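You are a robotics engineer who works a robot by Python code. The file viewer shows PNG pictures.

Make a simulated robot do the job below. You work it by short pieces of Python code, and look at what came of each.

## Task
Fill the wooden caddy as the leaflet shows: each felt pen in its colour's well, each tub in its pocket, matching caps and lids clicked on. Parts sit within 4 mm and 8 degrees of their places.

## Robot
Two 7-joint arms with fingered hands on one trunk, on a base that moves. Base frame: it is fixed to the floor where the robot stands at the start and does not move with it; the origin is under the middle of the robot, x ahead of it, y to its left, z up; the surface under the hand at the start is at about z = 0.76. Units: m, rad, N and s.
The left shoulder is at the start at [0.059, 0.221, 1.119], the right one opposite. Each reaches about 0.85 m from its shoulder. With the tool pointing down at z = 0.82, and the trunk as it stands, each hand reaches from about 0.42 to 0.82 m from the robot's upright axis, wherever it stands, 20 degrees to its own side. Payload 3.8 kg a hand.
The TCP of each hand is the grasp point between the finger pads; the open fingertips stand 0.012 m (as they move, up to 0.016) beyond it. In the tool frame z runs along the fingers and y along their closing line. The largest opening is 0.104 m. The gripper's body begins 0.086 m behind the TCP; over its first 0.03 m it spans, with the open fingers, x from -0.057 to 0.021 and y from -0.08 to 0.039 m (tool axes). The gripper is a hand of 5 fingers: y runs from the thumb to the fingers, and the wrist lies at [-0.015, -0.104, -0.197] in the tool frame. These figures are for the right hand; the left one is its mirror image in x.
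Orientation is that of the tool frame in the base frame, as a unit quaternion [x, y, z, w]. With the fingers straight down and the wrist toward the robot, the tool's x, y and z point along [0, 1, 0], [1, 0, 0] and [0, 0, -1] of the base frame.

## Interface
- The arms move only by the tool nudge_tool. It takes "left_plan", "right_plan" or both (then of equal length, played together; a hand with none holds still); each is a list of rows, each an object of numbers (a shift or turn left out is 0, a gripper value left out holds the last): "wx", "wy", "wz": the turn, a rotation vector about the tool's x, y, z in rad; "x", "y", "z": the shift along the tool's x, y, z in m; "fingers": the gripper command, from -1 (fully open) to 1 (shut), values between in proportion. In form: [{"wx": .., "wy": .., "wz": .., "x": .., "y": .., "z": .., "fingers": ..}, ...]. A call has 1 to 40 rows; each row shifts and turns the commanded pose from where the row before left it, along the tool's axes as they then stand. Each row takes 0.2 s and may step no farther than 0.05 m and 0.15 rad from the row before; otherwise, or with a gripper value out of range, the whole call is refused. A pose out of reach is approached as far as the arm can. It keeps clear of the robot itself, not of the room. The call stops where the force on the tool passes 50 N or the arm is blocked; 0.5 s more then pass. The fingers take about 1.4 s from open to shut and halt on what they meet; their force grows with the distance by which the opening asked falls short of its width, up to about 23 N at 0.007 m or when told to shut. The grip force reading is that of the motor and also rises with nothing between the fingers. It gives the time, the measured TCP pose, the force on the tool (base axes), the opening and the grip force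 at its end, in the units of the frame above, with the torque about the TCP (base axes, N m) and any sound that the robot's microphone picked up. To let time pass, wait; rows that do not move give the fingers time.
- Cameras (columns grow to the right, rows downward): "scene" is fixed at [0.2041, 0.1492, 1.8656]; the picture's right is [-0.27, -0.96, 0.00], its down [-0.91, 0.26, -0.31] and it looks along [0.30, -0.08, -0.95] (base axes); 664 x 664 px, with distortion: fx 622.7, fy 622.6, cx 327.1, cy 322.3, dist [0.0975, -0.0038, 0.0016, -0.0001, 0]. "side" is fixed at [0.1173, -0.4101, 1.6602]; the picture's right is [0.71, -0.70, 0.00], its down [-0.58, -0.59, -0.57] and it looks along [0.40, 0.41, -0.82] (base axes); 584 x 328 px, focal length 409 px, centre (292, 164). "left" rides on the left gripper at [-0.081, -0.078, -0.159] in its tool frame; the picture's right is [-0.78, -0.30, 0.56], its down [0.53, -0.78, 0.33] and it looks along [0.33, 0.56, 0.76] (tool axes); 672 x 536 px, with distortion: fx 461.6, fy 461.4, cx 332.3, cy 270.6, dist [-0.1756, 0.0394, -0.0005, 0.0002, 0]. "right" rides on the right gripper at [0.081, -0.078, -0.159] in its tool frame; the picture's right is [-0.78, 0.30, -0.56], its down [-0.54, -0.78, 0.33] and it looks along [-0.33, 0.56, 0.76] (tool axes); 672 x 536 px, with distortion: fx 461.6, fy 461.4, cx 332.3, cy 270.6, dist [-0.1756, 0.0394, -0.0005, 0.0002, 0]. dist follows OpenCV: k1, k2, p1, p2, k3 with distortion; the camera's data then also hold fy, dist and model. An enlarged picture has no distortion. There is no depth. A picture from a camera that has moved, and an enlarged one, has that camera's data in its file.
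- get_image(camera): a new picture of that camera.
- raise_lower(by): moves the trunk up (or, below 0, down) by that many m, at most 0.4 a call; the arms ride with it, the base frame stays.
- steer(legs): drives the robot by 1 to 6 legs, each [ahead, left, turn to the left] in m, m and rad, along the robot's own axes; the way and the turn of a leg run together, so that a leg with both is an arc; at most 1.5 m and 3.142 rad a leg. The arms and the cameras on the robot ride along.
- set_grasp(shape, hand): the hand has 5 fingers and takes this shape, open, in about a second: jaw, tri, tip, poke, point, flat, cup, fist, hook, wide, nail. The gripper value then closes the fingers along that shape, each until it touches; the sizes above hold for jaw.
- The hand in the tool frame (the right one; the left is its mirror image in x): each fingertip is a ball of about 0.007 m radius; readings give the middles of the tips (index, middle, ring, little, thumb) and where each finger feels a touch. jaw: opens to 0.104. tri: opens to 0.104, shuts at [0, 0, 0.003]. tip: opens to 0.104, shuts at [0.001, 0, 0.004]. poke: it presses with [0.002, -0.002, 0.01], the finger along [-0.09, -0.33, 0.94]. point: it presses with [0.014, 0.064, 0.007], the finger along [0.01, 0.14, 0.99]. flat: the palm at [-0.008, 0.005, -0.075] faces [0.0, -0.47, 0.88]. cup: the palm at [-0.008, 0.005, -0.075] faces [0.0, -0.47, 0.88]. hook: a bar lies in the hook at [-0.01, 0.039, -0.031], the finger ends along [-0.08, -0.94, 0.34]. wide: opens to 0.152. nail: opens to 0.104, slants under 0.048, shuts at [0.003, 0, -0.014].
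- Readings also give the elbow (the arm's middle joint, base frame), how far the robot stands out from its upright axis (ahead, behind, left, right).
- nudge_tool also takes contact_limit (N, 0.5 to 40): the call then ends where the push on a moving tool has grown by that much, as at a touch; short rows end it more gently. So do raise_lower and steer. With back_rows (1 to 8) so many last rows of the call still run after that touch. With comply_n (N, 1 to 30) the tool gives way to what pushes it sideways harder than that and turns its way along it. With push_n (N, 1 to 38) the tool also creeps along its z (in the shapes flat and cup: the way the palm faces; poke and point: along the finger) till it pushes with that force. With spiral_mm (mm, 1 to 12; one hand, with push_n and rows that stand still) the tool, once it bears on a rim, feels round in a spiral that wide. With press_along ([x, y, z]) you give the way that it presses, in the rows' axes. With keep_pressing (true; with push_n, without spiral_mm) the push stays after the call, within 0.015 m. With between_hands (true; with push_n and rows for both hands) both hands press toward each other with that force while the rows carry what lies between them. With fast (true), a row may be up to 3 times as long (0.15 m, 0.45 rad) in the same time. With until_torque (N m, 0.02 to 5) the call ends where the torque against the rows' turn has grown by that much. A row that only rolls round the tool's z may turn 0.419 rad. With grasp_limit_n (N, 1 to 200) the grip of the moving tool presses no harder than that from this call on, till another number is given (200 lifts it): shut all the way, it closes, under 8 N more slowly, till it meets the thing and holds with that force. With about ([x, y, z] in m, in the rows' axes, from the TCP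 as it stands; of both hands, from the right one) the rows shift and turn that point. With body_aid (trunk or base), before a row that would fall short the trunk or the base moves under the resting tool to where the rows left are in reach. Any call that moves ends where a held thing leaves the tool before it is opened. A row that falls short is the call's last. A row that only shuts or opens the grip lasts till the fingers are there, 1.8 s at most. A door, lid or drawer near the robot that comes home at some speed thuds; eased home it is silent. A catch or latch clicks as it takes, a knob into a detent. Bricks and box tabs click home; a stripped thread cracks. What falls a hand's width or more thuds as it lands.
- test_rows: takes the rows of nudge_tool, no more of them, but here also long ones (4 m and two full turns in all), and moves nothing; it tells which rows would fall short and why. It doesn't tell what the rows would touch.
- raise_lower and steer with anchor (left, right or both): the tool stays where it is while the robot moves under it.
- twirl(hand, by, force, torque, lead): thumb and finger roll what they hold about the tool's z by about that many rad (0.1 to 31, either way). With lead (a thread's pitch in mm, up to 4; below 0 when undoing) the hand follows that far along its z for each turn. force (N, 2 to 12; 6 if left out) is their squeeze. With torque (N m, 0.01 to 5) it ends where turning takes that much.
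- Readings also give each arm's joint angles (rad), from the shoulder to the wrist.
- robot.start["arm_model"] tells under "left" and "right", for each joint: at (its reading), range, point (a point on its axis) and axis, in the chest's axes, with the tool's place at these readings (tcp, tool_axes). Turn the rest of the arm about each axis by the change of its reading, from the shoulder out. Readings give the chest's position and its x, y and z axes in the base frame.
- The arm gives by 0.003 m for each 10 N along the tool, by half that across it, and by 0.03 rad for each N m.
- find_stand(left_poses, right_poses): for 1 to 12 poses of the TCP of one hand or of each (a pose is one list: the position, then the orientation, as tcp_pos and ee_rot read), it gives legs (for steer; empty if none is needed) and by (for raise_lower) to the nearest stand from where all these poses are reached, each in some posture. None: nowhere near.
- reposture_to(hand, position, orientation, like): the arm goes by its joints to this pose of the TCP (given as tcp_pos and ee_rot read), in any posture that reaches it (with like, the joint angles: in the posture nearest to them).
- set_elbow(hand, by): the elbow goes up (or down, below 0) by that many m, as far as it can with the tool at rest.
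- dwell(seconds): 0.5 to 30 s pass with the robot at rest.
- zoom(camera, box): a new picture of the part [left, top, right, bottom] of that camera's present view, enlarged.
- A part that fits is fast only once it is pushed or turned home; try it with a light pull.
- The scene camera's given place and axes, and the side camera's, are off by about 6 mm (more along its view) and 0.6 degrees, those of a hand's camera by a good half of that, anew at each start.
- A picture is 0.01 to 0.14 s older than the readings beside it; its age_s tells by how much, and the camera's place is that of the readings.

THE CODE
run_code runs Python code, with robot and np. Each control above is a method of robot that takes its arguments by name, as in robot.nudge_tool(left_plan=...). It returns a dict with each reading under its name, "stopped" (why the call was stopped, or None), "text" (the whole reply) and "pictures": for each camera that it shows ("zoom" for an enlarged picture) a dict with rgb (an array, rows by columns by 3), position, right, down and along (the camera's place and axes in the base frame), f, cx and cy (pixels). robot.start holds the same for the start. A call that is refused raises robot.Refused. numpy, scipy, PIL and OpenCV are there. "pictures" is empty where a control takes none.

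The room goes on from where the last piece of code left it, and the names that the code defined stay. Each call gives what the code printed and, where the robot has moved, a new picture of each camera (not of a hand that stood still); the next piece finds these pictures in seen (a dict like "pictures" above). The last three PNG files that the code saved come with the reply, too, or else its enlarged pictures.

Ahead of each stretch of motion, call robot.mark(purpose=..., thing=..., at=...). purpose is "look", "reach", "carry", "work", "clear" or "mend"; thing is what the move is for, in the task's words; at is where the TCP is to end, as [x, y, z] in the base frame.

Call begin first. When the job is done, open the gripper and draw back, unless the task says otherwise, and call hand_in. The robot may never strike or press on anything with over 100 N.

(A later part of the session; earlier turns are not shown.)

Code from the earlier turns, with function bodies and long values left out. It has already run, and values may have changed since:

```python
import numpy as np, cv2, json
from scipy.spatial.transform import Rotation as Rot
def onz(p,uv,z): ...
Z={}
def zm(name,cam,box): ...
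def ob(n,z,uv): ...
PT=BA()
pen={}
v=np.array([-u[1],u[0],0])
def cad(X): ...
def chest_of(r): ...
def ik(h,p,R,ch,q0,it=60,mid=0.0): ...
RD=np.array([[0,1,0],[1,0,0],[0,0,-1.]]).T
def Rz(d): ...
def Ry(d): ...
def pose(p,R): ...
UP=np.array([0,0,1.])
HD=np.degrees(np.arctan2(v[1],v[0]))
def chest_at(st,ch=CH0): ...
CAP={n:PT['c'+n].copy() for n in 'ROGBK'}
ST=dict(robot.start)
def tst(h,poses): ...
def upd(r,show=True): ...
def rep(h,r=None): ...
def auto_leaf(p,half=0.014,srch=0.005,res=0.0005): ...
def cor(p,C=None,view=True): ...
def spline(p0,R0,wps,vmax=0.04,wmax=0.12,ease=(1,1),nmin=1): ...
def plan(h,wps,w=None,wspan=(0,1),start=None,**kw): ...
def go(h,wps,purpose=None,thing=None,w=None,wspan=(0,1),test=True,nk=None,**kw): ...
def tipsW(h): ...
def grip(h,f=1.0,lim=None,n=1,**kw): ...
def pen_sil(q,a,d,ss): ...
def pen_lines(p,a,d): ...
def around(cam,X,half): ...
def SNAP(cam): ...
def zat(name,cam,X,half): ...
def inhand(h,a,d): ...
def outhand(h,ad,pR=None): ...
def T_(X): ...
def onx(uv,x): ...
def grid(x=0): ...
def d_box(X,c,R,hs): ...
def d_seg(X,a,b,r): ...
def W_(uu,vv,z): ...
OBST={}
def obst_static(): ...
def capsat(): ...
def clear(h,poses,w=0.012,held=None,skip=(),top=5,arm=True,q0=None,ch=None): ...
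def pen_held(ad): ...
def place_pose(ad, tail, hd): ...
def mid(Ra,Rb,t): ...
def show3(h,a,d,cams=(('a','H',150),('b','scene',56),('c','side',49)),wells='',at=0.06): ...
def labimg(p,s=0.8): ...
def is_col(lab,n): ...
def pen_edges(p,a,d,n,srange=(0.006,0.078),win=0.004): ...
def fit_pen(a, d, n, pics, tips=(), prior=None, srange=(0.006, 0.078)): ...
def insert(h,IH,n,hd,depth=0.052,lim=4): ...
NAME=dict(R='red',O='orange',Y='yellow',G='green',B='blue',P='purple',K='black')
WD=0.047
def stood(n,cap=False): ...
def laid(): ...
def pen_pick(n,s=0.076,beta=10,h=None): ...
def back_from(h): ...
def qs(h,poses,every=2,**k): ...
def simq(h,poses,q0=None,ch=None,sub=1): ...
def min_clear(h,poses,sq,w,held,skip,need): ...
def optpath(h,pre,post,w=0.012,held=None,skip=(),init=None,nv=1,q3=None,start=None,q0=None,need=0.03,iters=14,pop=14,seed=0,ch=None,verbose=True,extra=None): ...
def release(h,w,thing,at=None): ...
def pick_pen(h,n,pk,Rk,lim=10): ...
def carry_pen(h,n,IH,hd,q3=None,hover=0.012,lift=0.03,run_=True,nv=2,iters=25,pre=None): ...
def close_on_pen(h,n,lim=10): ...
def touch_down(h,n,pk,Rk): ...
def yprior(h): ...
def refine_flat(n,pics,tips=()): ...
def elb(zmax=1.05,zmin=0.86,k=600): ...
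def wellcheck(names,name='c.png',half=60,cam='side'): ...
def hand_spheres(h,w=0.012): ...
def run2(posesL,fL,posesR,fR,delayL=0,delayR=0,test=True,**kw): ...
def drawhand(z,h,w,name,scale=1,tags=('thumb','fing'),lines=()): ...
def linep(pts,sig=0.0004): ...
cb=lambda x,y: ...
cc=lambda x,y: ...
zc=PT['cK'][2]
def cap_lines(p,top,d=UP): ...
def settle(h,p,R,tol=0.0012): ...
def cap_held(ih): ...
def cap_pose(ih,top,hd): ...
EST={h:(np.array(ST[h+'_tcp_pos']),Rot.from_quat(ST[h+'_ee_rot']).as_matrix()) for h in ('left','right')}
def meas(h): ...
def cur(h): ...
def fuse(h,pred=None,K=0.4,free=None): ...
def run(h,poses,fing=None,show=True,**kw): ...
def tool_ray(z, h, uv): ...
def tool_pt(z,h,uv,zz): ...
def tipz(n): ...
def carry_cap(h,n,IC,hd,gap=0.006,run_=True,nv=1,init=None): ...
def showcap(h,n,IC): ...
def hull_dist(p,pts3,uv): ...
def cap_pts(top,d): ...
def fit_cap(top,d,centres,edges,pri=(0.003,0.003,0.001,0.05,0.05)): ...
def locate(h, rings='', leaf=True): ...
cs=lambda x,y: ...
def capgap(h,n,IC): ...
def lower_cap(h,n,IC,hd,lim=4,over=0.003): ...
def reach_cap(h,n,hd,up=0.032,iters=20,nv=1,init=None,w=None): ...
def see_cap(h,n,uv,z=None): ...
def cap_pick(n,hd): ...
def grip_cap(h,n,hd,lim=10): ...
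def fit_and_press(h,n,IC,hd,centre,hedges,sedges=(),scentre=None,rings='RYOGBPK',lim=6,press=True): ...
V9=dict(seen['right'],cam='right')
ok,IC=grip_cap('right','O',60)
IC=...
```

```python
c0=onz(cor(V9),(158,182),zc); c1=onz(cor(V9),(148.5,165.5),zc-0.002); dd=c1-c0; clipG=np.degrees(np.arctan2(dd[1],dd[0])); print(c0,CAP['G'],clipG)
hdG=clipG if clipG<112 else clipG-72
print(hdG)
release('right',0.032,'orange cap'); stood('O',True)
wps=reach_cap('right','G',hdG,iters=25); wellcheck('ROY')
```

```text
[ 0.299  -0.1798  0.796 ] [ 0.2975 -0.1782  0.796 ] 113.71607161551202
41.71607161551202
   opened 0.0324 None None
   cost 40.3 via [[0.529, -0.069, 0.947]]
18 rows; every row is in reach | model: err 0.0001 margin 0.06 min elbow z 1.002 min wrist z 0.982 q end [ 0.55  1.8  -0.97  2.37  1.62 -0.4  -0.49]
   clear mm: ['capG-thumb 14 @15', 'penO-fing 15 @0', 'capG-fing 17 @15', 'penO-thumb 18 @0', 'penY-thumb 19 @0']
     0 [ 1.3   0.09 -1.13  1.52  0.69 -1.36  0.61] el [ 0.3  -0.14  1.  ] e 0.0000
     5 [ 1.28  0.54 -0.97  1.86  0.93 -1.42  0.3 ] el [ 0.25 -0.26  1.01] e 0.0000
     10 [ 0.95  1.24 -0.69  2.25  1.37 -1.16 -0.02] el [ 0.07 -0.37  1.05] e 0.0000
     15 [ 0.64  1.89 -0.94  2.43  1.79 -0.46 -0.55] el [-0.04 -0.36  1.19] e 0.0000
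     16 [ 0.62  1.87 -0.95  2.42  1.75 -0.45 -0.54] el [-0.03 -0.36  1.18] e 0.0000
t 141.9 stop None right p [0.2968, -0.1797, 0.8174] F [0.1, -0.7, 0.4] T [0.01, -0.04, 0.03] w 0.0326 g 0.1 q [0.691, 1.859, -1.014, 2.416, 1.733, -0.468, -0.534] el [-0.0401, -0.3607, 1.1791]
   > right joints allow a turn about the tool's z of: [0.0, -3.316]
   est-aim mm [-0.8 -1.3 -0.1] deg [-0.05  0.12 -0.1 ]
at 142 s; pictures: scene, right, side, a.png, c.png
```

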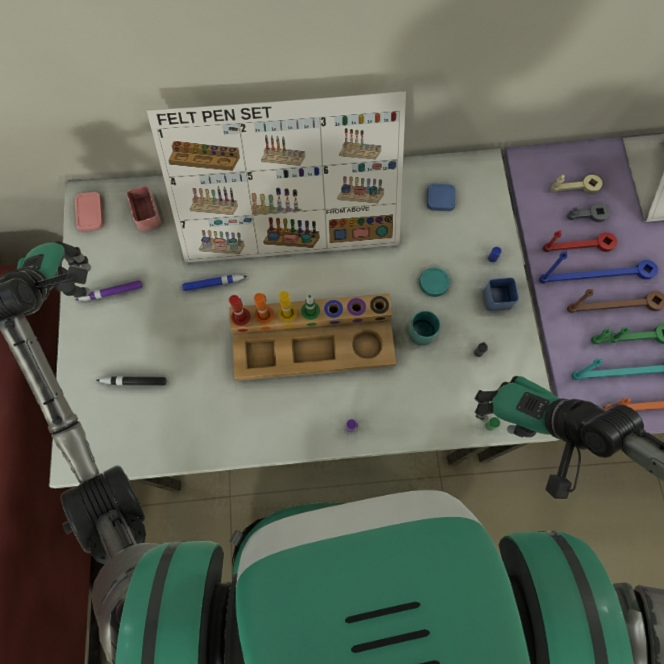

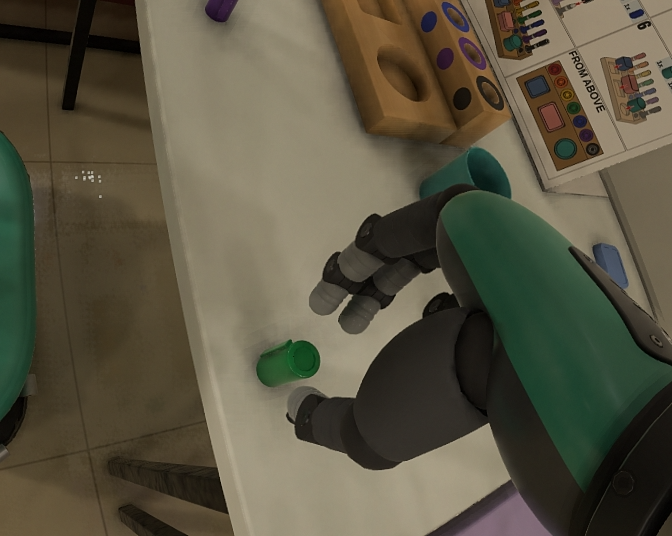

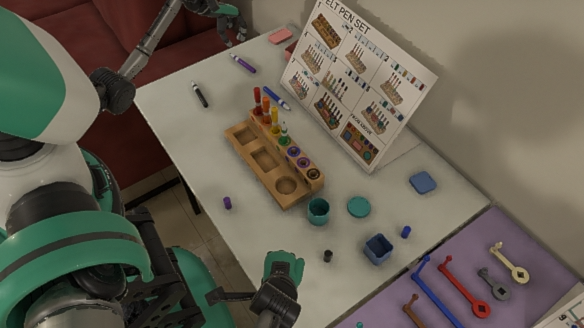

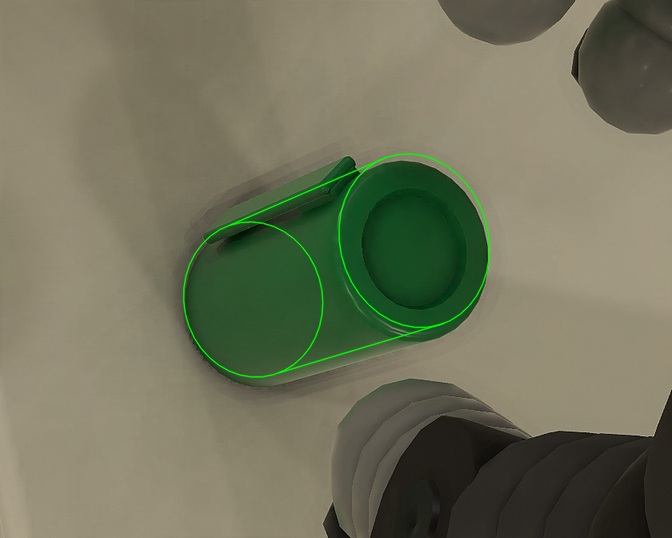

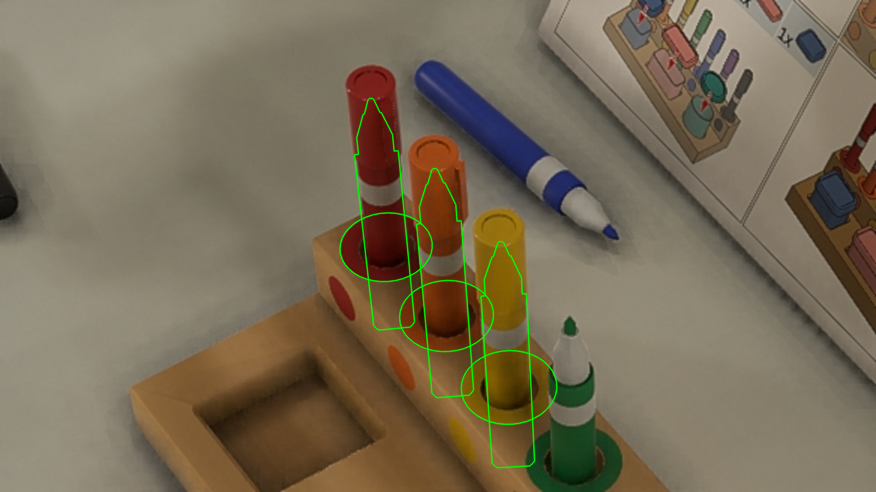

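```python
def grip_cap(h,n,hd,lim=10):
    pc,Rc=cap_pick(n,hd); robot.mark(purpose='reach',thing=NAME[n]+' cap',at=[float(x) for x in pc])
    ps,_=spline(*cur(h),[(pc,Rc)],vmax=0.012); run(h,ps)
    top=inhand(h,CAP[n],UP); r=grip(h,1.0,lim=lim)
    t=top[0].copy(); t[0]=0.0; t[1]=-0.0003
    tc=r.get(h+'_touch'); print('   touch',tc)
    return 0.005<r[h+'_width']<0.02 and r[h+'_gripper_force']>3.5,(t,top[1])
see_cap('right','G',(413,248))
ok,IC=grip_cap('right','G',hdG); print(ok,IC)
if ok: carry_cap('right','G',IC,25)
```

```text
cap seen off by mm [-0.4 -0.4  0. ]
t 143.2 stop None right p [0.2997, -0.1778, 0.7845] F [0.0, -0.4, -0.8] T [0.02, -0.01, 0.02] w 0.0326 g 0.0 q [0.628, 1.77, -1.038, 2.361, 1.59, -0.431, -0.469] el [-0.0261, -0.3676, 1.1557]
   > right joints allow a turn about the tool's z of: [0.0, -3.316]
   est-aim mm [1.  0.2 0. ] deg [-0.06  0.15 -0.06]
t 144.9 stop None right p [0.2995, -0.1779, 0.7847] F [-0.2, -0.5, -0.4] T [-0.04, 0.0, -0.03] w 0.0116 g 7.3 q [0.628, 1.772, -1.038, 2.361, 1.59, -0.431, -0.469] el [-0.0261, -0.3676, 1.1557]
   > left_mean force: [0.11, 0.13, 0.07]
   > right_mean force: [-0.04, -0.02, 0.2]
   > right_touch: [[0.0078, 0.0073, 0.004], [-0.0053, 0.0068, 0.0042], -, -, [0.0007, -0.0097, 0.0022]]
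   > right joints allow a turn about the tool's z of: [0.0, -3.316]
   tips [[0.0091, 0.0113, 0.0038], [-0.009, 0.0105, 0.004], [-0.0258, -0.0078, -0.0602], [-0.0353, -0.0084, -0.0661], [0.0006, -0.0135, 0.0034]]
   touch [[0.0078, 0.0073, 0.004], [-0.0053, 0.0068, 0.0042], None, None, [0.0007, -0.0097, 0.0022]]
True (array([ 0.    , -0.0003, -0.0115]), array([ 0.001 , -0.0026, -1.    ]))
   cost 20.0 via [[0.397, -0.146, 0.846]]
15 rows; every row is in reach | model: err 0.0000 margin 0.09 min elbow z 0.987 min wrist z 0.995 q end [ 1.22  0.32 -1.05  1.69  0.79 -1.35  0.46]
   clear mm: ['penG-HELD 3 @10', 'penY-fing 18 @10', 'penG-thumb 19 @10', 'penG-fing 20 @10', 'penY-HELD 25 @10']
     0 [ 0.65  1.8  -1.02  2.38  1.65 -0.45 -0.49] el [-0.03 -0.37  1.16] e 0.0000
     5 [ 0.83  1.15 -0.76  2.17  1.28 -1.07  0.02] el [ 0.08 -0.36  1.02] e 0.0000
     10 [ 1.2   0.49 -0.96  1.85  0.92 -1.4   0.39] el [ 0.25 -0.25  0.99] e 0.0000
     13 [ 1.27  0.31 -1.01  1.69  0.84 -1.41  0.46] el [ 0.28 -0.21  1.  ] e 0.0000
t 148.2 stop None right p [0.5694, 0.081, 0.9262] F [-0.1, 0.3, -0.3] T [0.03, -0.03, -0.03] w 0.0123 g 6.7 q [1.288, 0.321, -1.031, 1.705, 0.848, -1.403, 0.476] el [0.2822, -0.2089, 1.0054]
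   > right_touch: [[0.0065, 0.007, 0.0041], [-0.0048, 0.0073, 0.0044], -, -, [0.0007, -0.0084, 0.0036]]
   > right joints allow a turn about the tool's z of: [2.269, -1.92]
   est-aim mm [-0.3 -0.9  0.2] deg [-0.09 -0.28  0.13]
at 148 s; pictures: scene, right, side, a.png, c.png
```

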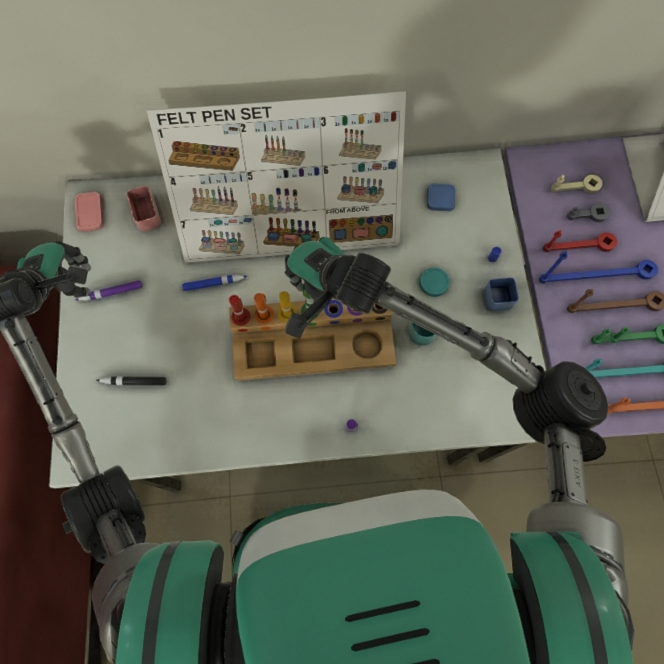

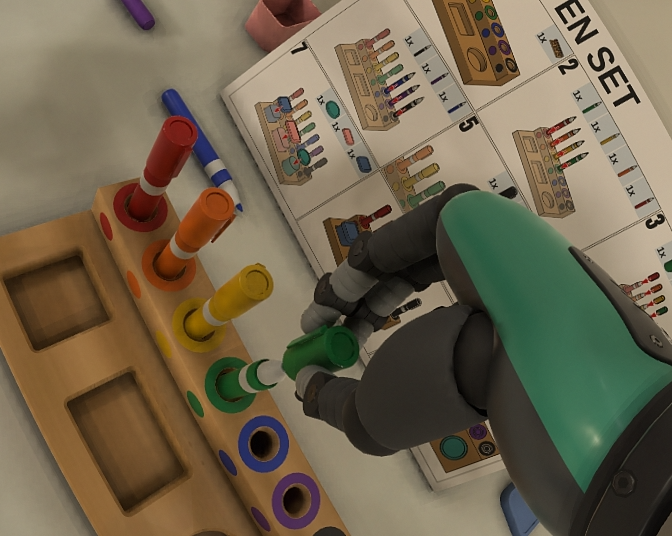

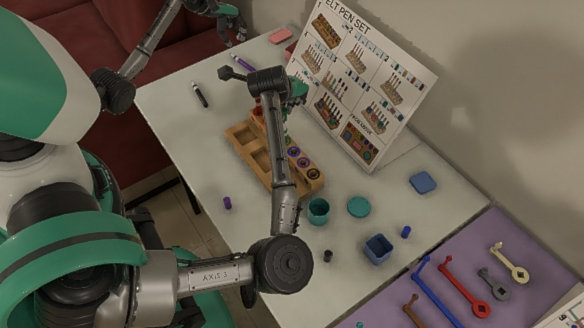

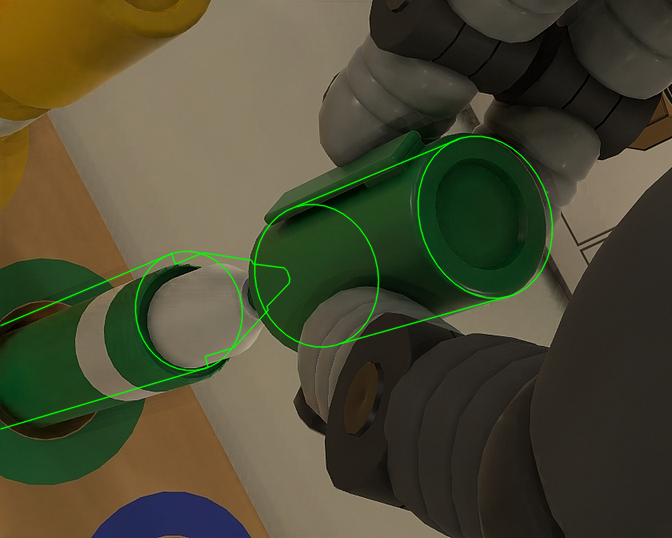

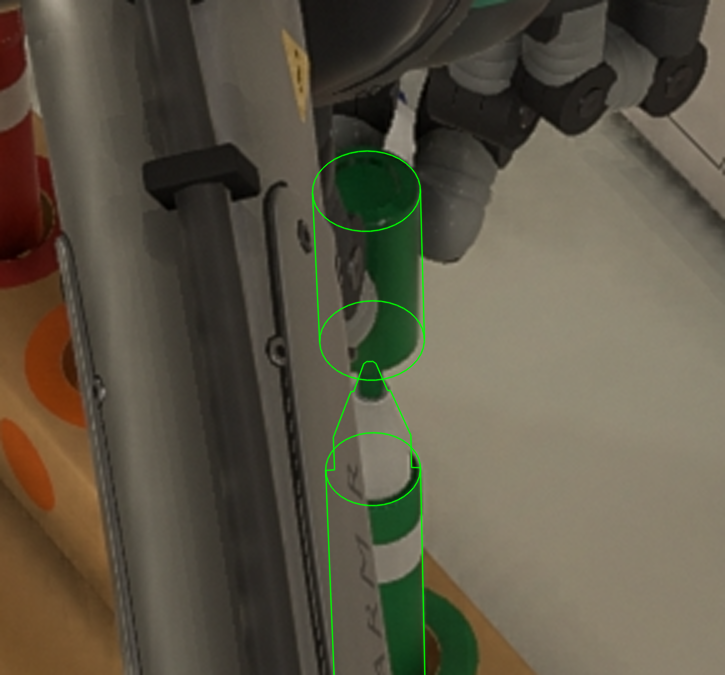

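```python
V10=dict(seen['right'],cam='right'); zm('R10_pock','right',[0,230,240,536])
IC=fit_and_press('right','G',IC,25,(481,213),[(248,285),(258,240),(548,220),(470,134),(280,343)],[(419,200),(420,330),(372,373)],(366,189))
```

```text
left [ 2.3 -1.3 -6.5] [ 0.11 -0.15  0.25] +- [0.5 0.4 0.6]
right [ 1.8 -1.  -2.8] [-0.38 -0.46  0.23] +- [0.5 0.5 0.6]
n 368 median mm 0.09 bad [('tG', 'side', 1.8), ('lB', 'right', 1.6), ('tP', 'scene', 1.3), ('tY', 'left', 1.4), ('lT', 'right', 1.7), ('L32', 'right', 1.8)] tool []
view corr max mm 0.9
table z 0.7605 well top 0.8174 HD -9.49
   located with 11 leaf pts ['R', 'Y', 'O', 'G', 'B', 'P'] rings; TCP-reading mm [0.6 0.4 0.2]
   cap fit res [ 1.2  0.4 -0.4 -1.9  0.5 -0.8  1.7  1.   1.5 -0.1  0.  -2. ]
   bottom-tip mm [-0.6 -0.4  6.7] axis [0.0162 0.0027 0.9999]
   in hand (array([ 0.0003, -0.0003, -0.0118]), array([-0.0071,  0.019 , -0.9998]))
t 151.5 stop None right p [0.5691, 0.084, 0.8906] F [0.4, -0.1, 4.6] T [-0.01, -0.02, 0.04] w 0.0111 g 10.5 q [1.237, 0.346, -1.08, 1.712, 0.799, -1.318, 0.492] el [0.2715, -0.2144, 0.993]
   > right_touch: [[0.006, 0.0081, 0.0039], [-0.0053, 0.0081, 0.0053], -, -, [-0.0003, -0.0079, 0.0026]]
   > right joints allow a turn about the tool's z of: [2.269, -1.92]
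   > heard: snap
   est-aim mm [-0.5  1.   1.6] deg [0.09 0.15 0.04]
   cap bottom rel. shoulder mm [-0.6  1.1 -3.4]
at 152 s; pictures: scene, right, side, b.png, a.png, c.png
```

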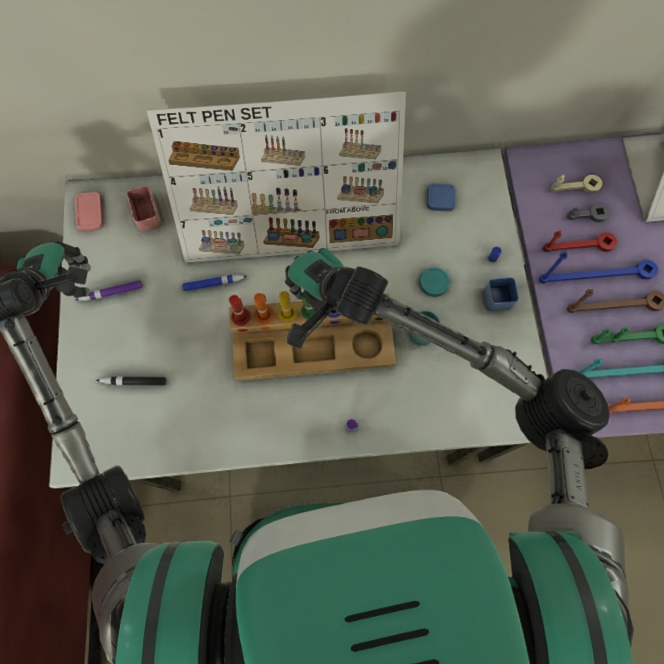

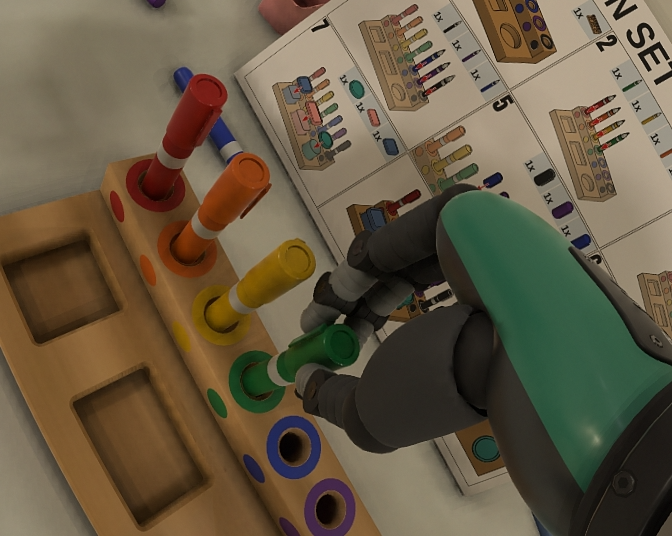

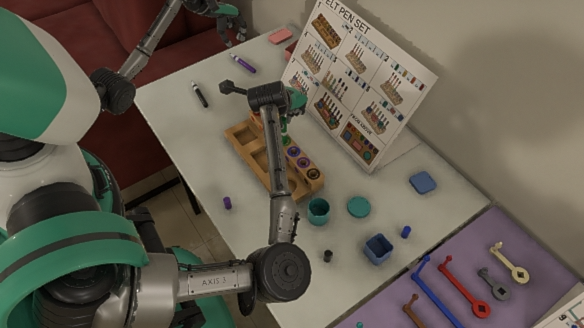

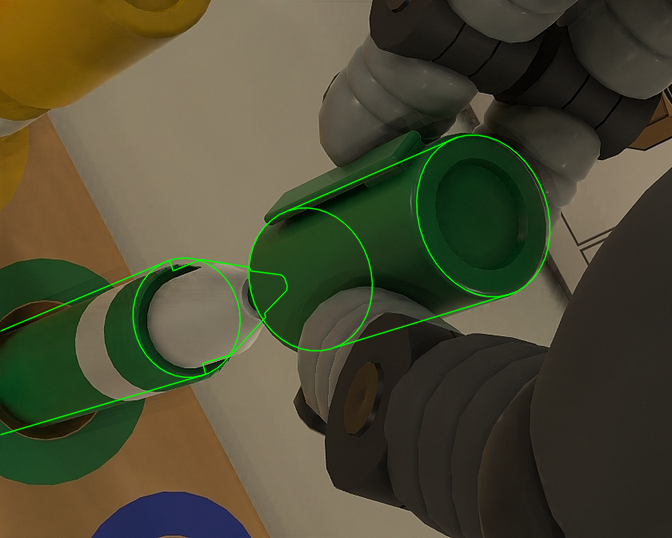

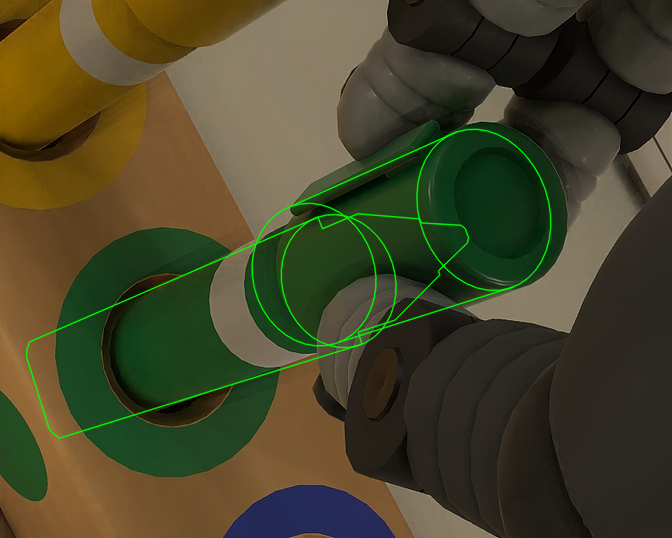

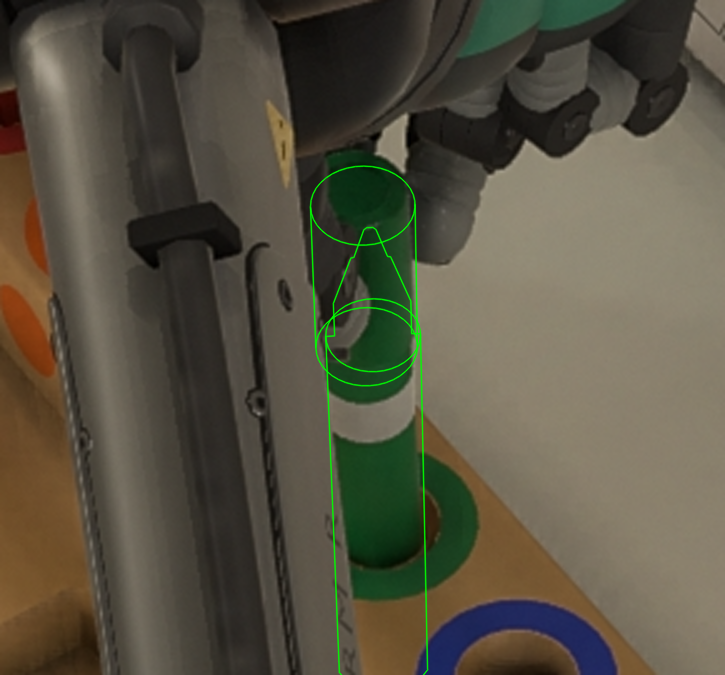

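```python
stood('G',True); laid(); ch=chest_of(ST)
print(cad(pen['B'][0]),cad(pen['B'][1]))
for beta,s,gam in ((0,0.078,0),(3,0.078,0),(5,0.078,0),(5,0.078,3),(8,0.078,3)):
    pb,Rb=pen_pick('B',s=s,beta=beta); d=(pen['B'][1]-pen['B'][0])/0.125; G_=Rot.from_rotvec(d*np.radians(-gam)).as_matrix(); c=pen['B'][0]+d*s; pb=c+G_@(pb-c); Rb=G_@Rb
    print(beta,s,gam,'z axis v-comp',(Rb[:,2]@v).round(3)); clear('left',[(pb,Rb)],w=0.03,skip=('table','penB'),arm=False,top=5)
    ih=(Rb.T@(pen['B'][0]-pb),Rb.T@d)
    for hd in (HD-15,HD-5):
        pi,Ri=place_pose(ih,PT['wB']-[0,0,WD],hd); q,e,m,pts=ik('left',pi,Ri,ch,np.array([0.15,0.326,-0.712,2.007,-1.068,-1.161,2.74])); print('   hd',round(hd),q.round(2),round(e,4),pts[3].round(2)); clear('left',[(pi,Ri)],w=0.021,q0=q,top=5,skip=('penB',))
```

```text
[-0.2403  0.0862  0.7685] [-0.1159  0.0986  0.7685]
0 0.078 0 z axis v-comp 0.0
   clear mm: ['penR-flange 16 @0', 'penO-cam 17 @0', 'leaflet-fing 18 @0', 'penY-cam 21 @0', 'penR-camarm 22 @0']
   hd -24 [ 0.17 -0.07 -0.75  1.65 -1.57 -1.19  3.  ] 0.0041 [0.15 0.3  0.83]
   clear mm: ['capP-wrist -1 @0', 'penG-fing 0 @0', 'capP-flange 6 @0', 'deck-palm 7 @0', 'block-curl 8 @0']
   hd -14 [ 0.35 -0.03 -0.91  1.5  -1.43 -1.55  3.  ] 0.0359 [0.2  0.3  0.83]
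   clear mm: ['penG-fing 5 @0', 'deck-palm 7 @0', 'deck-curl 10 @0', 'block-curl 12 @0', 'block-fing 14 @0']
3 0.078 0 z axis v-comp -0.005
   clear mm: ['penR-flange 11 @0', 'penY-cam 14 @0', 'penO-cam 17 @0', 'leaflet-fing 18 @0', 'penR-camarm 21 @0']
   hd -24 [ 0.26  0.02 -0.85  1.66 -1.42 -1.31  2.96] 0.0 [0.18 0.32 0.83]
   clear mm: ['penG-fing -0 @0', 'capP-wrist 8 @0', 'block-curl 10 @0', 'deck-palm 12 @0', 'capP-flange 13 @0']
   hd -14 [ 0.3  -0.12 -0.84  1.51 -1.5  -1.47  2.99] 0.0001 [0.18 0.28 0.84]
   clear mm: ['penG-fing 4 @0', 'deck-palm 12 @0', 'block-curl 14 @0', 'deck-curl 14 @0', 'block-fing 15 @0']
5 0.078 0 z axis v-comp -0.009
   clear mm: ['penR-flange 8 @0', 'penY-cam 9 @0', 'penO-cam 17 @0', 'leaflet-fing 18 @0', 'penR-wrist 19 @0']
   hd -24 [ 0.26  0.02 -0.85  1.68 -1.38 -1.32  2.91] 0.0 [0.18 0.32 0.83]
   clear mm: ['penG-fing -0 @0', 'block-curl 11 @0', 'capP-wrist 13 @0', 'block-fing 15 @0', 'deck-palm 16 @0']
   hd -14 [ 0.3  -0.12 -0.84  1.53 -1.47 -1.48  2.94] 0.0 [0.18 0.28 0.84]
   clear mm: ['penG-fing 4 @0', 'block-fing 15 @0', 'block-curl 15 @0', 'deck-palm 16 @0', 'deck-curl 16 @0']
5 0.078 3 z axis v-comp -0.061
   clear mm: ['penR-flange 15 @0', 'penY-cam 17 @0', 'leaflet-fing 18 @0', 'penO-cam 24 @0', 'penR-wrist 24 @0']
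   hd -24 [ 0.26  0.02 -0.85  1.68 -1.38 -1.32  2.91] 0.0 [0.18 0.32 0.83]
   clear mm: ['penG-fing -0 @0', 'block-curl 11 @0', 'capP-wrist 13 @0', 'block-fing 15 @0', 'deck-palm 16 @0']
   hd -14 [ 0.3  -0.12 -0.84  1.53 -1.47 -1.48  2.94] 0.0 [0.18 0.28 0.84]
   clear mm: ['penG-fing 4 @0', 'block-fing 15 @0', 'block-curl 15 @0', 'deck-palm 16 @0', 'deck-curl 16 @0']
8 0.078 3 z axis v-comp -0.065
   clear mm: ['penR-flange 11 @0', 'penY-cam 11 @0', 'leaflet-fing 18 @0', 'penR-wrist 21 @0', 'penO-cam 25 @0']
   hd -24 [ 0.27  0.01 -0.85  1.71 -1.33 -1.34  2.83] 0.0 [0.18 0.32 0.83]
   clear mm: ['penG-fing -0 @0', 'block-curl 13 @0', 'block-fing 15 @0', 'deck-curl 19 @0', 'deck-palm 21 @0']
   hd -14 [ 0.31 -0.12 -0.84  1.56 -1.43 -1.49  2.88] 0.0 [0.18 0.28 0.84]
   clear mm: ['penG-fing 4 @0', 'block-fing 15 @0', 'block-curl 17 @0', 'deck-curl 19 @0', 'deck-palm 21 @0']
at 152 s; pictures: none, as the robot has not moved
```

```python
def pen_pick2(n,s,beta,gam=0):
    pb,Rb=pen_pick(n,s=s,beta=beta); d=(pen[n][1]-pen[n][0])/0.125; G_=Rot.from_rotvec(d*np.radians(-gam)).as_matrix(); c=pen[n][0]+d*s
    return c+G_@(pb-c),G_@Rb
pb,Rb=pen_pick2('B',0.078,6,2); d=(pen['B'][1]-pen['B'][0])/0.125; ihB=(Rb.T@(pen['B'][0]-pb),Rb.T@d)
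for hd in (HD-10,HD-5,HD):
    pi,Ri=place_pose(ihB,PT['wB']-[0,0,WD],hd)
    print(hd,robot.find_stand(left_poses=[pose(pb,Rb),pose(pi,Ri)])['text'].replace('\n',' '))
    print(tst('left',[(pb+[0,0,0.05],Rb),(pb+[0,-0.05,0.2],mid(Rb,Ri,0.2)),(pi+[0.02,0,0.15],mid(Rb,Ri,0.7)),(pi+[0,0,0.07],Ri),(pi,Ri)]).split('\n')[0])
for n,hds in (('P',(HD,HD+15)),('K',(HD+15,HD+30))):
    pk,Rk=pen_pick(n,s=0.081,beta=12); ih=(Rk.T@(pen[n][0]-pk),Rk.T@(pen[n][1]-pen[n][0])/0.125)
    for hd in hds:
        pi,Ri=place_pose(ih,PT['w'+n]-[0,0,WD],hd); q,e,m,pts=ik('left',pi,Ri,ch,np.array([0.3,0.6,-0.5,2.0,0.9,-0.5,-1.5])); print(n,'hd',round(hd),q.round(2),round(e,4),pts[3].round(2)); clear('left',[(pi,Ri)],w=0.021,q0=q,top=5,skip=('pen'+n,))
```

```text
-19.487919671440892 legs: [[0.075, -0.075, 0.0]] by: -0.1
left hand would fall short: row 3, 4 (row 3: the arm would meet the other arm; short by 0.034 m and 0.192 rad; another posture of the arm reaches the last pose; with body_aid the robot looks for a place from which the rows are in reach)
-14.487919671440892 legs: [[0.075, -0.075, 0.0]] by: 0.1
left hand would fall short: row 3, 4, 5 (row 3: the arm would meet the other arm; short by 0.045 m and 0.244 rad; another posture of the arm reaches the last pose; with body_aid the robot looks for a place from which the rows are in reach)
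-9.487919671440892 legs: [[0.0, 0.0, -0.262]] by: -0.1
left hand would fall short: row 3, 4, 5 (row 3: the arm would meet the other arm; short by 0.054 m and 0.314 rad; another posture of the arm reaches the last pose; with body_aid the robot looks for a place from which the rows are in reach)
P hd -9 [ 0.15  0.14 -0.56  2.01  0.09 -0.51 -1.42] 0.0 [0.16 0.37 0.83]
   clear mm: ['table-cam 18 @0', 'block-fing 18 @0', 'capP-cam 25 @0', 'block-thumb 26 @0', 'table-camarm 32 @0']
P hd 6 [-0.   -0.2  -0.53  1.95 -0.44 -0.49 -1.28] 0.0 [0.1  0.28 0.83]
   clear mm: ['capP-cam -21 @0', 'capP-camarm -7 @0', 'table-cam 18 @0', 'block-fing 18 @0', 'block-thumb 26 @0']
K hd 6 [ 0.   -0.32 -0.56  1.84 -0.59 -0.45 -1.24] 0.0 [0.09 0.25 0.85]
   clear mm: ['capP-cam 6 @0', 'table-cam 18 @0', 'block-fing 18 @0', 'capP-camarm 20 @0', 'block-thumb 26 @0']
K hd 21 [ 0.06 -0.4  -0.64  1.68 -1.28 -0.62 -0.59] 0.0 [0.1  0.22 0.86]
   clear mm: ['table-cam 18 @0', 'block-fing 18 @0', 'block-thumb 26 @0', 'table-camarm 32 @0', 'tealtub-fing 37 @0']
at 152 s; pictures: scene, side
```

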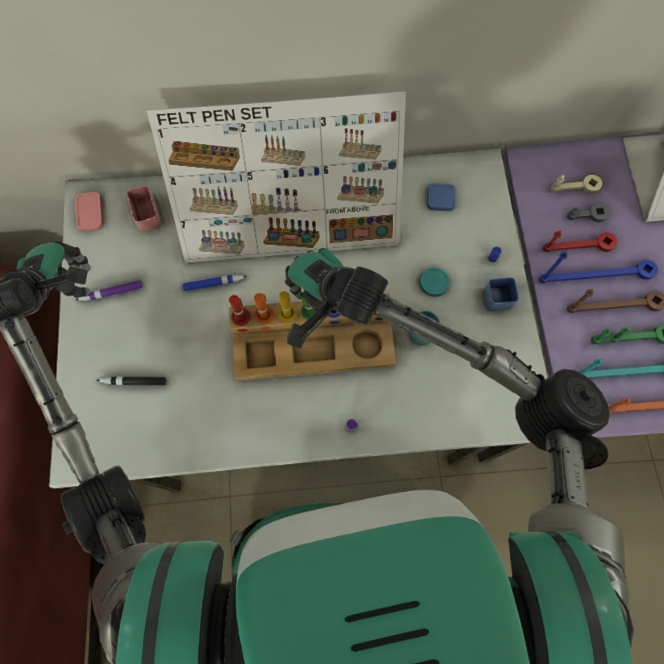

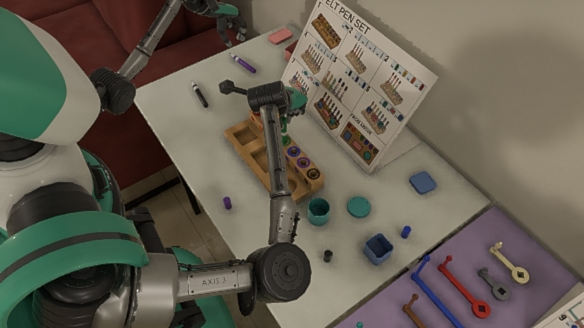

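```python
pkK,RkK=pen_pick('K',s=0.081,beta=12); ihK=(RkK.T@(pen['K'][0]-pkK),RkK.T@(pen['K'][1]-pen['K'][0])/0.125)
def lean(hd,beta,h): return Rz(hd)@RD@Ry(-beta if h=='right' else beta)   # hand leans to its index side
print(lean(80,10,'right')[:,2],lean(-100,10,'left')[:,2])
qI=np.array([0.15,0.326,-0.712,2.007,-1.068,-1.161,2.74]); qU=np.array([0.4,1.0,-0.8,2.1,-0.3,-0.4,-0.3]); qD=np.array([0.8,0.7,-0.6,1.6,0.8,-1.2,0.3])
def ev(h,p,R,ch,q0,st):
    q,e,m,pts=ik(h,np.array(p),R,ch,q0,it=40,mid=0.1); el=np.linalg.norm(pts[3][:2]-st[:2]); return ('--' if e>1e-3 else '%.2f/%.2f'%(m,el))
for st in [(0.03,0.04,-13),(0.03,0.0,-10),(0.06,0.02,-13),(0.0,0.02,-13),(0.03,0.04,-22),(0.05,-0.02,-5)]:
    ch=chest_at(st); s=np.array(st); o={}
    o['Bpk']=ev('left',pb,Rb,ch,qD,s); o['Bpl']=ev('left',*place_pose(ihB,PT['wB']-[0,0,WD],HD-3),ch,qI,s)
    o['Kpk']=ev('left',pkK,RkK,ch,qD,s); o['Kpl']=ev('left',*place_pose(ihK,PT['wK']-[0,0,WD],HD+27),ch,qU,s); o['Ppl']=ev('left',*place_pose(ihK,PT['wP']-[0,0,WD],HD-8),ch,qU,s)
    for n,hd in (('P',30),('K',45),('B',45),('B',-30)): o['c%s%d'%(n,hd)]=ev('right',*cap_pick(n,hd),ch,qD,s)
    o['bluepock']=ev('right',W_(-0.095,-0.062,0.81),lean(80,10,'right'),ch,qD,s); o['tealtub']=ev('right',(0.49,-0.115,0.8),lean(45,0,'right'),ch,qD,s);o['bluetub']=ev('right',(0.513,-0.27,0.8),lean(78,10,'right'),ch,qD,s)
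    print(st,o)
```

```text
[ 0.171  -0.0302 -0.9848] [ 0.171  -0.0302 -0.9848]
(0.03, 0.04, -13) {'Bpk': '0.78/0.47', 'Bpl': '0.12/0.22', 'Kpk': '0.45/0.51', 'Kpl': '0.47/0.32', 'Ppl': '0.36/0.47', 'cP30': '0.29/0.35', 'cK45': '0.45/0.48', 'cB45': '0.82/0.45', 'cB-30': '0.64/0.43', 'bluepock': '0.27/0.34', 'tealtub': '0.61/0.44', 'bluetub': '0.72/0.47'}
(0.03, 0.0, -10) {'Bpk': '0.82/0.47', 'Bpl': '0.13/0.23', 'Kpk': '0.79/0.49', 'Kpl': '0.41/0.34', 'Ppl': '0.37/0.48', 'cP30': '0.36/0.33', 'cK45': '0.37/0.47', 'cB45': '0.85/0.45', 'cB-30': '0.58/0.42', 'bluepock': '0.21/0.34', 'tealtub': '0.56/0.43', 'bluetub': '0.77/0.47'}
(0.06, 0.02, -13) {'Bpk': '0.78/0.48', 'Bpl': '0.12/0.23', 'Kpk': '0.44/0.51', 'Kpl': '0.36/0.33', 'Ppl': '0.26/0.47', 'cP30': '0.26/0.33', 'cK45': '0.33/0.48', 'cB45': '0.84/0.45', 'cB-30': '0.58/0.43', 'bluepock': '0.26/0.34', 'tealtub': '0.49/0.44', 'bluetub': '0.76/0.48'}
(0.0, 0.02, -13) {'Bpk': '0.83/0.47', 'Bpl': '0.13/0.23', 'Kpk': '0.81/0.49', 'Kpl': '0.49/0.34', 'Ppl': '0.44/0.48', 'cP30': '0.42/0.34', 'cK45': '0.54/0.46', 'cB45': '0.84/0.44', 'cB-30': '0.67/0.42', 'bluepock': '0.14/0.33', 'tealtub': '0.73/0.43', 'bluetub': '0.72/0.46'}
(0.03, 0.04, -22) {'Bpk': '0.78/0.49', 'Bpl': '0.12/0.23', 'Kpk': '0.55/0.50', 'Kpl': '0.37/0.34', 'Ppl': '0.26/0.48', 'cP30': '0.39/0.33', 'cK45': '0.59/0.45', 'cB45': '0.69/0.42', 'cB-30': '0.69/0.40', 'bluepock': '0.06/0.31', 'tealtub': '0.76/0.42', 'bluetub': '0.68/0.45'}
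(0.05, -0.02, -5) {'Bpk': '0.82/0.46', 'Bpl': '0.14/0.24', 'Kpk': '0.93/0.50', 'Kpl': '0.38/0.34', 'Ppl': '0.36/0.48', 'cP30': '0.31/0.32', 'cK45': '0.23/0.49', 'cB45': '0.89/0.47', 'cB-30': '0.51/0.44', 'bluepock': '0.29/0.34', 'tealtub': '0.42/0.44', 'bluetub': '0.66/0.49'}
at 152 s; pictures: none, as the robot has not moved
```

```python
release('right',0.032,'green cap')
BASE2=(0.04,0.0,-9.0); b0=ST['robot x, y, heading']; dth=BASE2[2]-np.degrees(b0[2])
def before_shift(p,R): return Rz(-dth)@(np.array(p)-[BASE2[0],BASE2[1],0])+[b0[0],b0[1],0],Rz(-dth)@R
pcB,RcB=cap_pick('B',-32); pw,Rw=before_shift(pcB+[0,0,0.08],RcB); print(pw)
p0,R0=cur('right'); wR=optpath('right',[(p0+[0,0,0.035],R0)],[(pw,Rw)],w=0.032,nv=1,iters=15,extra=elb(1.06))
posesR,fR=plan('right',wR); clear('right',posesR[1:],w=0.032)
zP=zat('P_pen','left',(pen['P'][0]+pen['P'][1])/2,150); print(pen['P']); 
pk,Rk=pen_pick('P',s=0.081,beta=12)
posesL,fL=plan('left',[(pk+[0,0,0.02],Rk)],vmax=0.02)
robot.mark(purpose='reach',thing='purple felt pen',at=[float(x) for x in pk])
r=run2(posesL,fL,posesR,fR,delayL=len(posesR)-len(posesL)); fuse('left',posesL[-1],0.5); fuse('right',posesR[-1],0.8)
a,b=pen['P']; show3('left',a,(b-a)/0.125,cams=(('a','H',150),)); wellcheck('OYG')
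```

```text
opened 0.0331 None None
[ 0.574  -0.1876  0.8645]
   cost 18.6 via [[0.591, -0.112, 0.899]]
   clear mm: ['penG-fing 13 @0', 'penG-thumb 14 @0', 'penY-fing 20 @0', 'penY-thumb 48 @0', 'penG-curl 53 @0']
(array([0.7208, 0.3765, 0.7685]), array([0.7197, 0.5015, 0.7685]))
13 every row is in reach
t 156.9 stop None left p [0.7215, 0.4606, 0.7945] F [0.5, -0.3, 0.4] T [0.0, 0.04, -0.03] w 0.0287 g 0.1 q [0.627, 0.461, 0.311, 1.346, 0.543, -1.302, -0.089] el [0.3039, 0.4493, 0.8971]
   > left joints allow a turn about the tool's z of: [1.047, -1.92]
   > right joints allow a turn about the tool's z of: [1.92, -2.618]
   err mm [-0.6  1.3 48.4]
t 156.9 stop None right p [0.5745, -0.188, 0.8656] F [0.4, -0.6, -0.3] T [-0.03, 0.0, 0.02] w 0.0332 g 0.0 q [1.119, 0.705, -0.929, 1.737, 0.529, -1.573, 1.148] el [0.1989, -0.295, 0.9888]
   > left joints allow a turn about the tool's z of: [1.047, -1.92]
   > right joints allow a turn about the tool's z of: [1.92, -2.618]
   err mm [ -4.2 270.4  24.3]
at 157 s; pictures: scene, right, left, side, a.png, c.png
```

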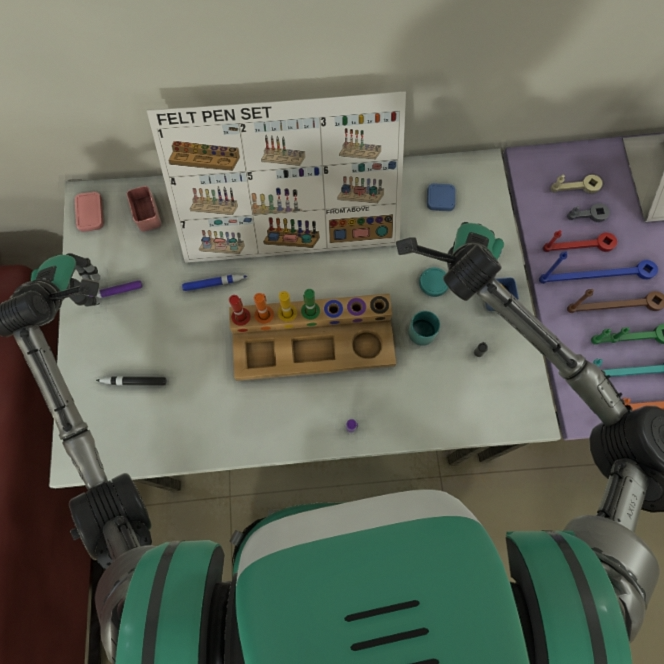

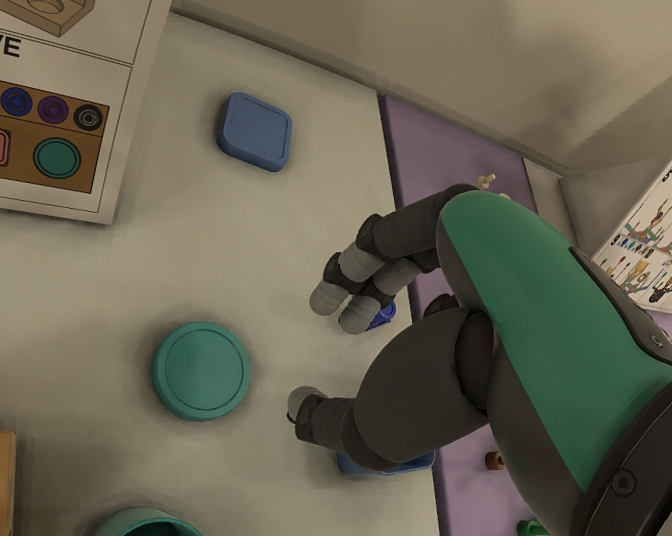

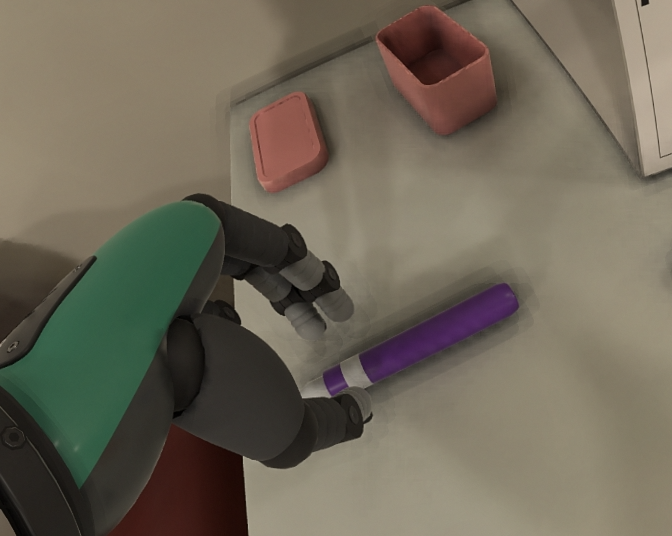

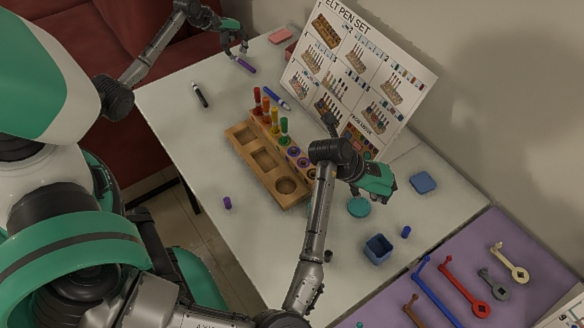

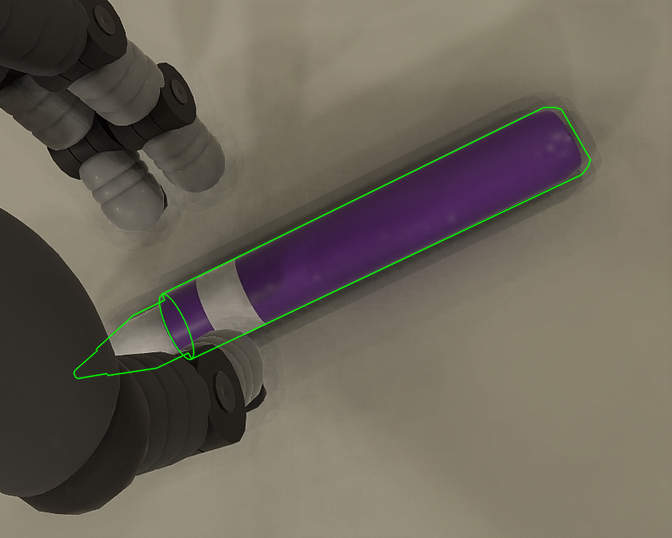

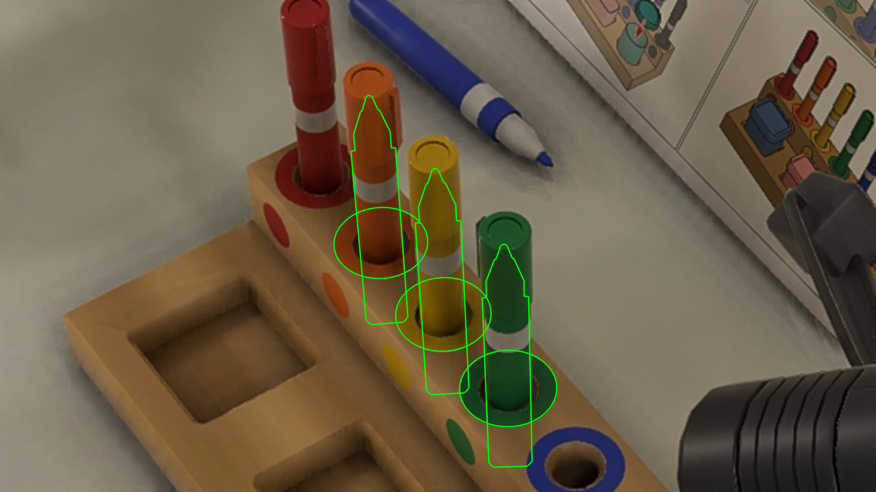

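```python
zm('R11_teal','right',[130,300,280,440]); zm('R11_blue','right',[190,70,320,190]); zm('L11_lid','left',[220,75,360,200]); zm('L11_tub','left',[360,0,520,145])
V11=dict(seen['right'],cam='right'); print(auto_leaf(V11)); ob('f1',V11,(98,211)); 
pen['P']=(pen['P'][0]+[0,0.001,0],pen['P'][1]+[0,0.001,0]); pk,Rk=pen_pick('P',s=0.081,beta=12)
r=touch_down('left','P',pk,Rk)
ok,IH=close_on_pen('left','P'); IH=(IH[0]+[0,-0.001,0.0012],IH[1]); print(ok,IH)
if ok:
    OBST.pop('penP'); p0,R0=cur('left')
    r=go('left',[(p0+[0,0,0.03],R0),(p0+[-0.04,0,0.085],R0)],'carry','purple felt pen')
    b0=ST['robot x, y, heading']; dth=np.radians(BASE2[2])-b0[2]; dl=Rz(-np.degrees(b0[2]+dth/2))@np.array([BASE2[0]-b0[0],BASE2[1]-b0[1],0]); print(dl,dth)
    robot.mark(purpose='carry',thing='purple felt pen',at=[float(x) for x in cur('left')[0]+[-0.02,-0.1,0]])
    r=upd(robot.steer(legs=[[float(dl[0]),float(dl[1]),float(dth)]])); rep('left'); rep('right'); print(r['robot x, y, heading'])
    for h in ('left','right'): EST[h]=meas(h)
```

```text
1
t 159.5 stop stopped in row 10 (left hand): the force on the tool changed by as much as was asked; the commanded pose now lies on the row's line, as far along as the tool got left p [0.7204, 0.4567, 0.7736] F [-0.2, -0.7, 2.6] T [0.01, -0.01, -0.03] w 0.0287 g 0.1 q [0.602, 0.447, 0.312, 1.321, 0.545, -1.255, -0.106] el [0.3016, 0.4481, 0.8943]
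   > left_touch: [-, [0.0128, 0.0201, 0.0121], -, -, -]
   > left joints allow a turn about the tool's z of: [1.047, -1.92]
   > stopped in row 10 (left hand): the force on the tool changed by as much as was asked; the commanded pose now lies on the row's line, as far along as the tool got
   est-aim mm [ 0.2 -1.6  4.8] deg [ 0.08 -0.15 -0.12]
t 161.2 stop None left p [0.72, 0.458, 0.7746] F [-0.8, 0.1, 1.6] T [-0.03, 0.02, 0.01] w 0.011 g 10.0 q [0.602, 0.449, 0.314, 1.323, 0.546, -1.257, -0.106] el [0.3016, 0.4481, 0.8943]
   > left_mean force: [0.28, 0.04, 1.27]
   > left_touch: [[-0.0084, 0.0061, 0.0053], [0.0106, 0.007, 0.0035], -, -, [-0.0003, -0.0091, 0.0033]]
   > right_mean force: [-0.12, -0.11, 0.13]
   > left joints allow a turn about the tool's z of: [1.047, -1.92]
   tips [[-0.0083, 0.0095, 0.0044], [0.009, 0.0116, 0.0031], [0.0248, -0.0073, -0.061], [0.0365, -0.0083, -0.0673], [0.0005, -0.0147, 0.0027]]
True (array([-0.078 , -0.0015,  0.0229]), array([ 0.9784,  0.    , -0.2066]))
5 rows; every row is in reach | model: err 0.0000 margin 0.50 min elbow z 0.894 min wrist z 0.975 q end [ 0.56  0.49  0.37  1.62  0.57 -1.51  0.  ]
t 162.7 stop None left p [0.6811, 0.4566, 0.8599] F [-0.3, -0.4, -0.6] T [0.03, 0.01, 0.0] w 0.0106 g 9.4 q [0.56, 0.494, 0.367, 1.614, 0.576, -1.513, 0.01] el [0.2897, 0.4619, 0.8938]
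   > left_touch: [[-0.008, 0.0064, 0.0062], [0.0085, 0.0068, 0.0023], -, -, [0.0005, -0.0088, 0.0045]]
   > left joints allow a turn about the tool's z of: [1.571, -2.443]
   est-aim mm [ 0.5 -0.9  0.7] deg [-0.    0.16  0.09]
[ 0.0369 -0.1382  0.    ] 0.06892036732051035
t 164.4 stop None left p [0.6691, 0.3613, 0.8596] F [-0.4, -0.8, 0.3] T [0.0, 0.01, -0.02] w 0.0106 g 10.1 q [0.56, 0.494, 0.368, 1.614, 0.576, -1.513, 0.01] el [0.2793, 0.3423, 0.8918]
   > left_touch: [[-0.0082, 0.006, 0.0059], [0.0097, 0.007, 0.0033], -, -, [0.0014, -0.0088, 0.0045]]
t 164.4 stop None right p [0.6081, -0.289, 0.8646] F [0.4, 0.4, 0.0] T [-0.01, -0.02, 0.06] w 0.0332 g 0.1 q [1.119, 0.703, -0.93, 1.737, 0.529, -1.573, 1.148] el [0.2432, -0.4233, 0.9934]
   > left_touch: [[-0.0082, 0.006, 0.0059], [0.0097, 0.007, 0.0033], -, -, [0.0014, -0.0088, 0.0045]]
[0.0406, 0.0054, -0.154]
at 164 s; pictures: scene, right, left, side, 321_zoom.png, 322_zoom.png, 323_zoom.png
```

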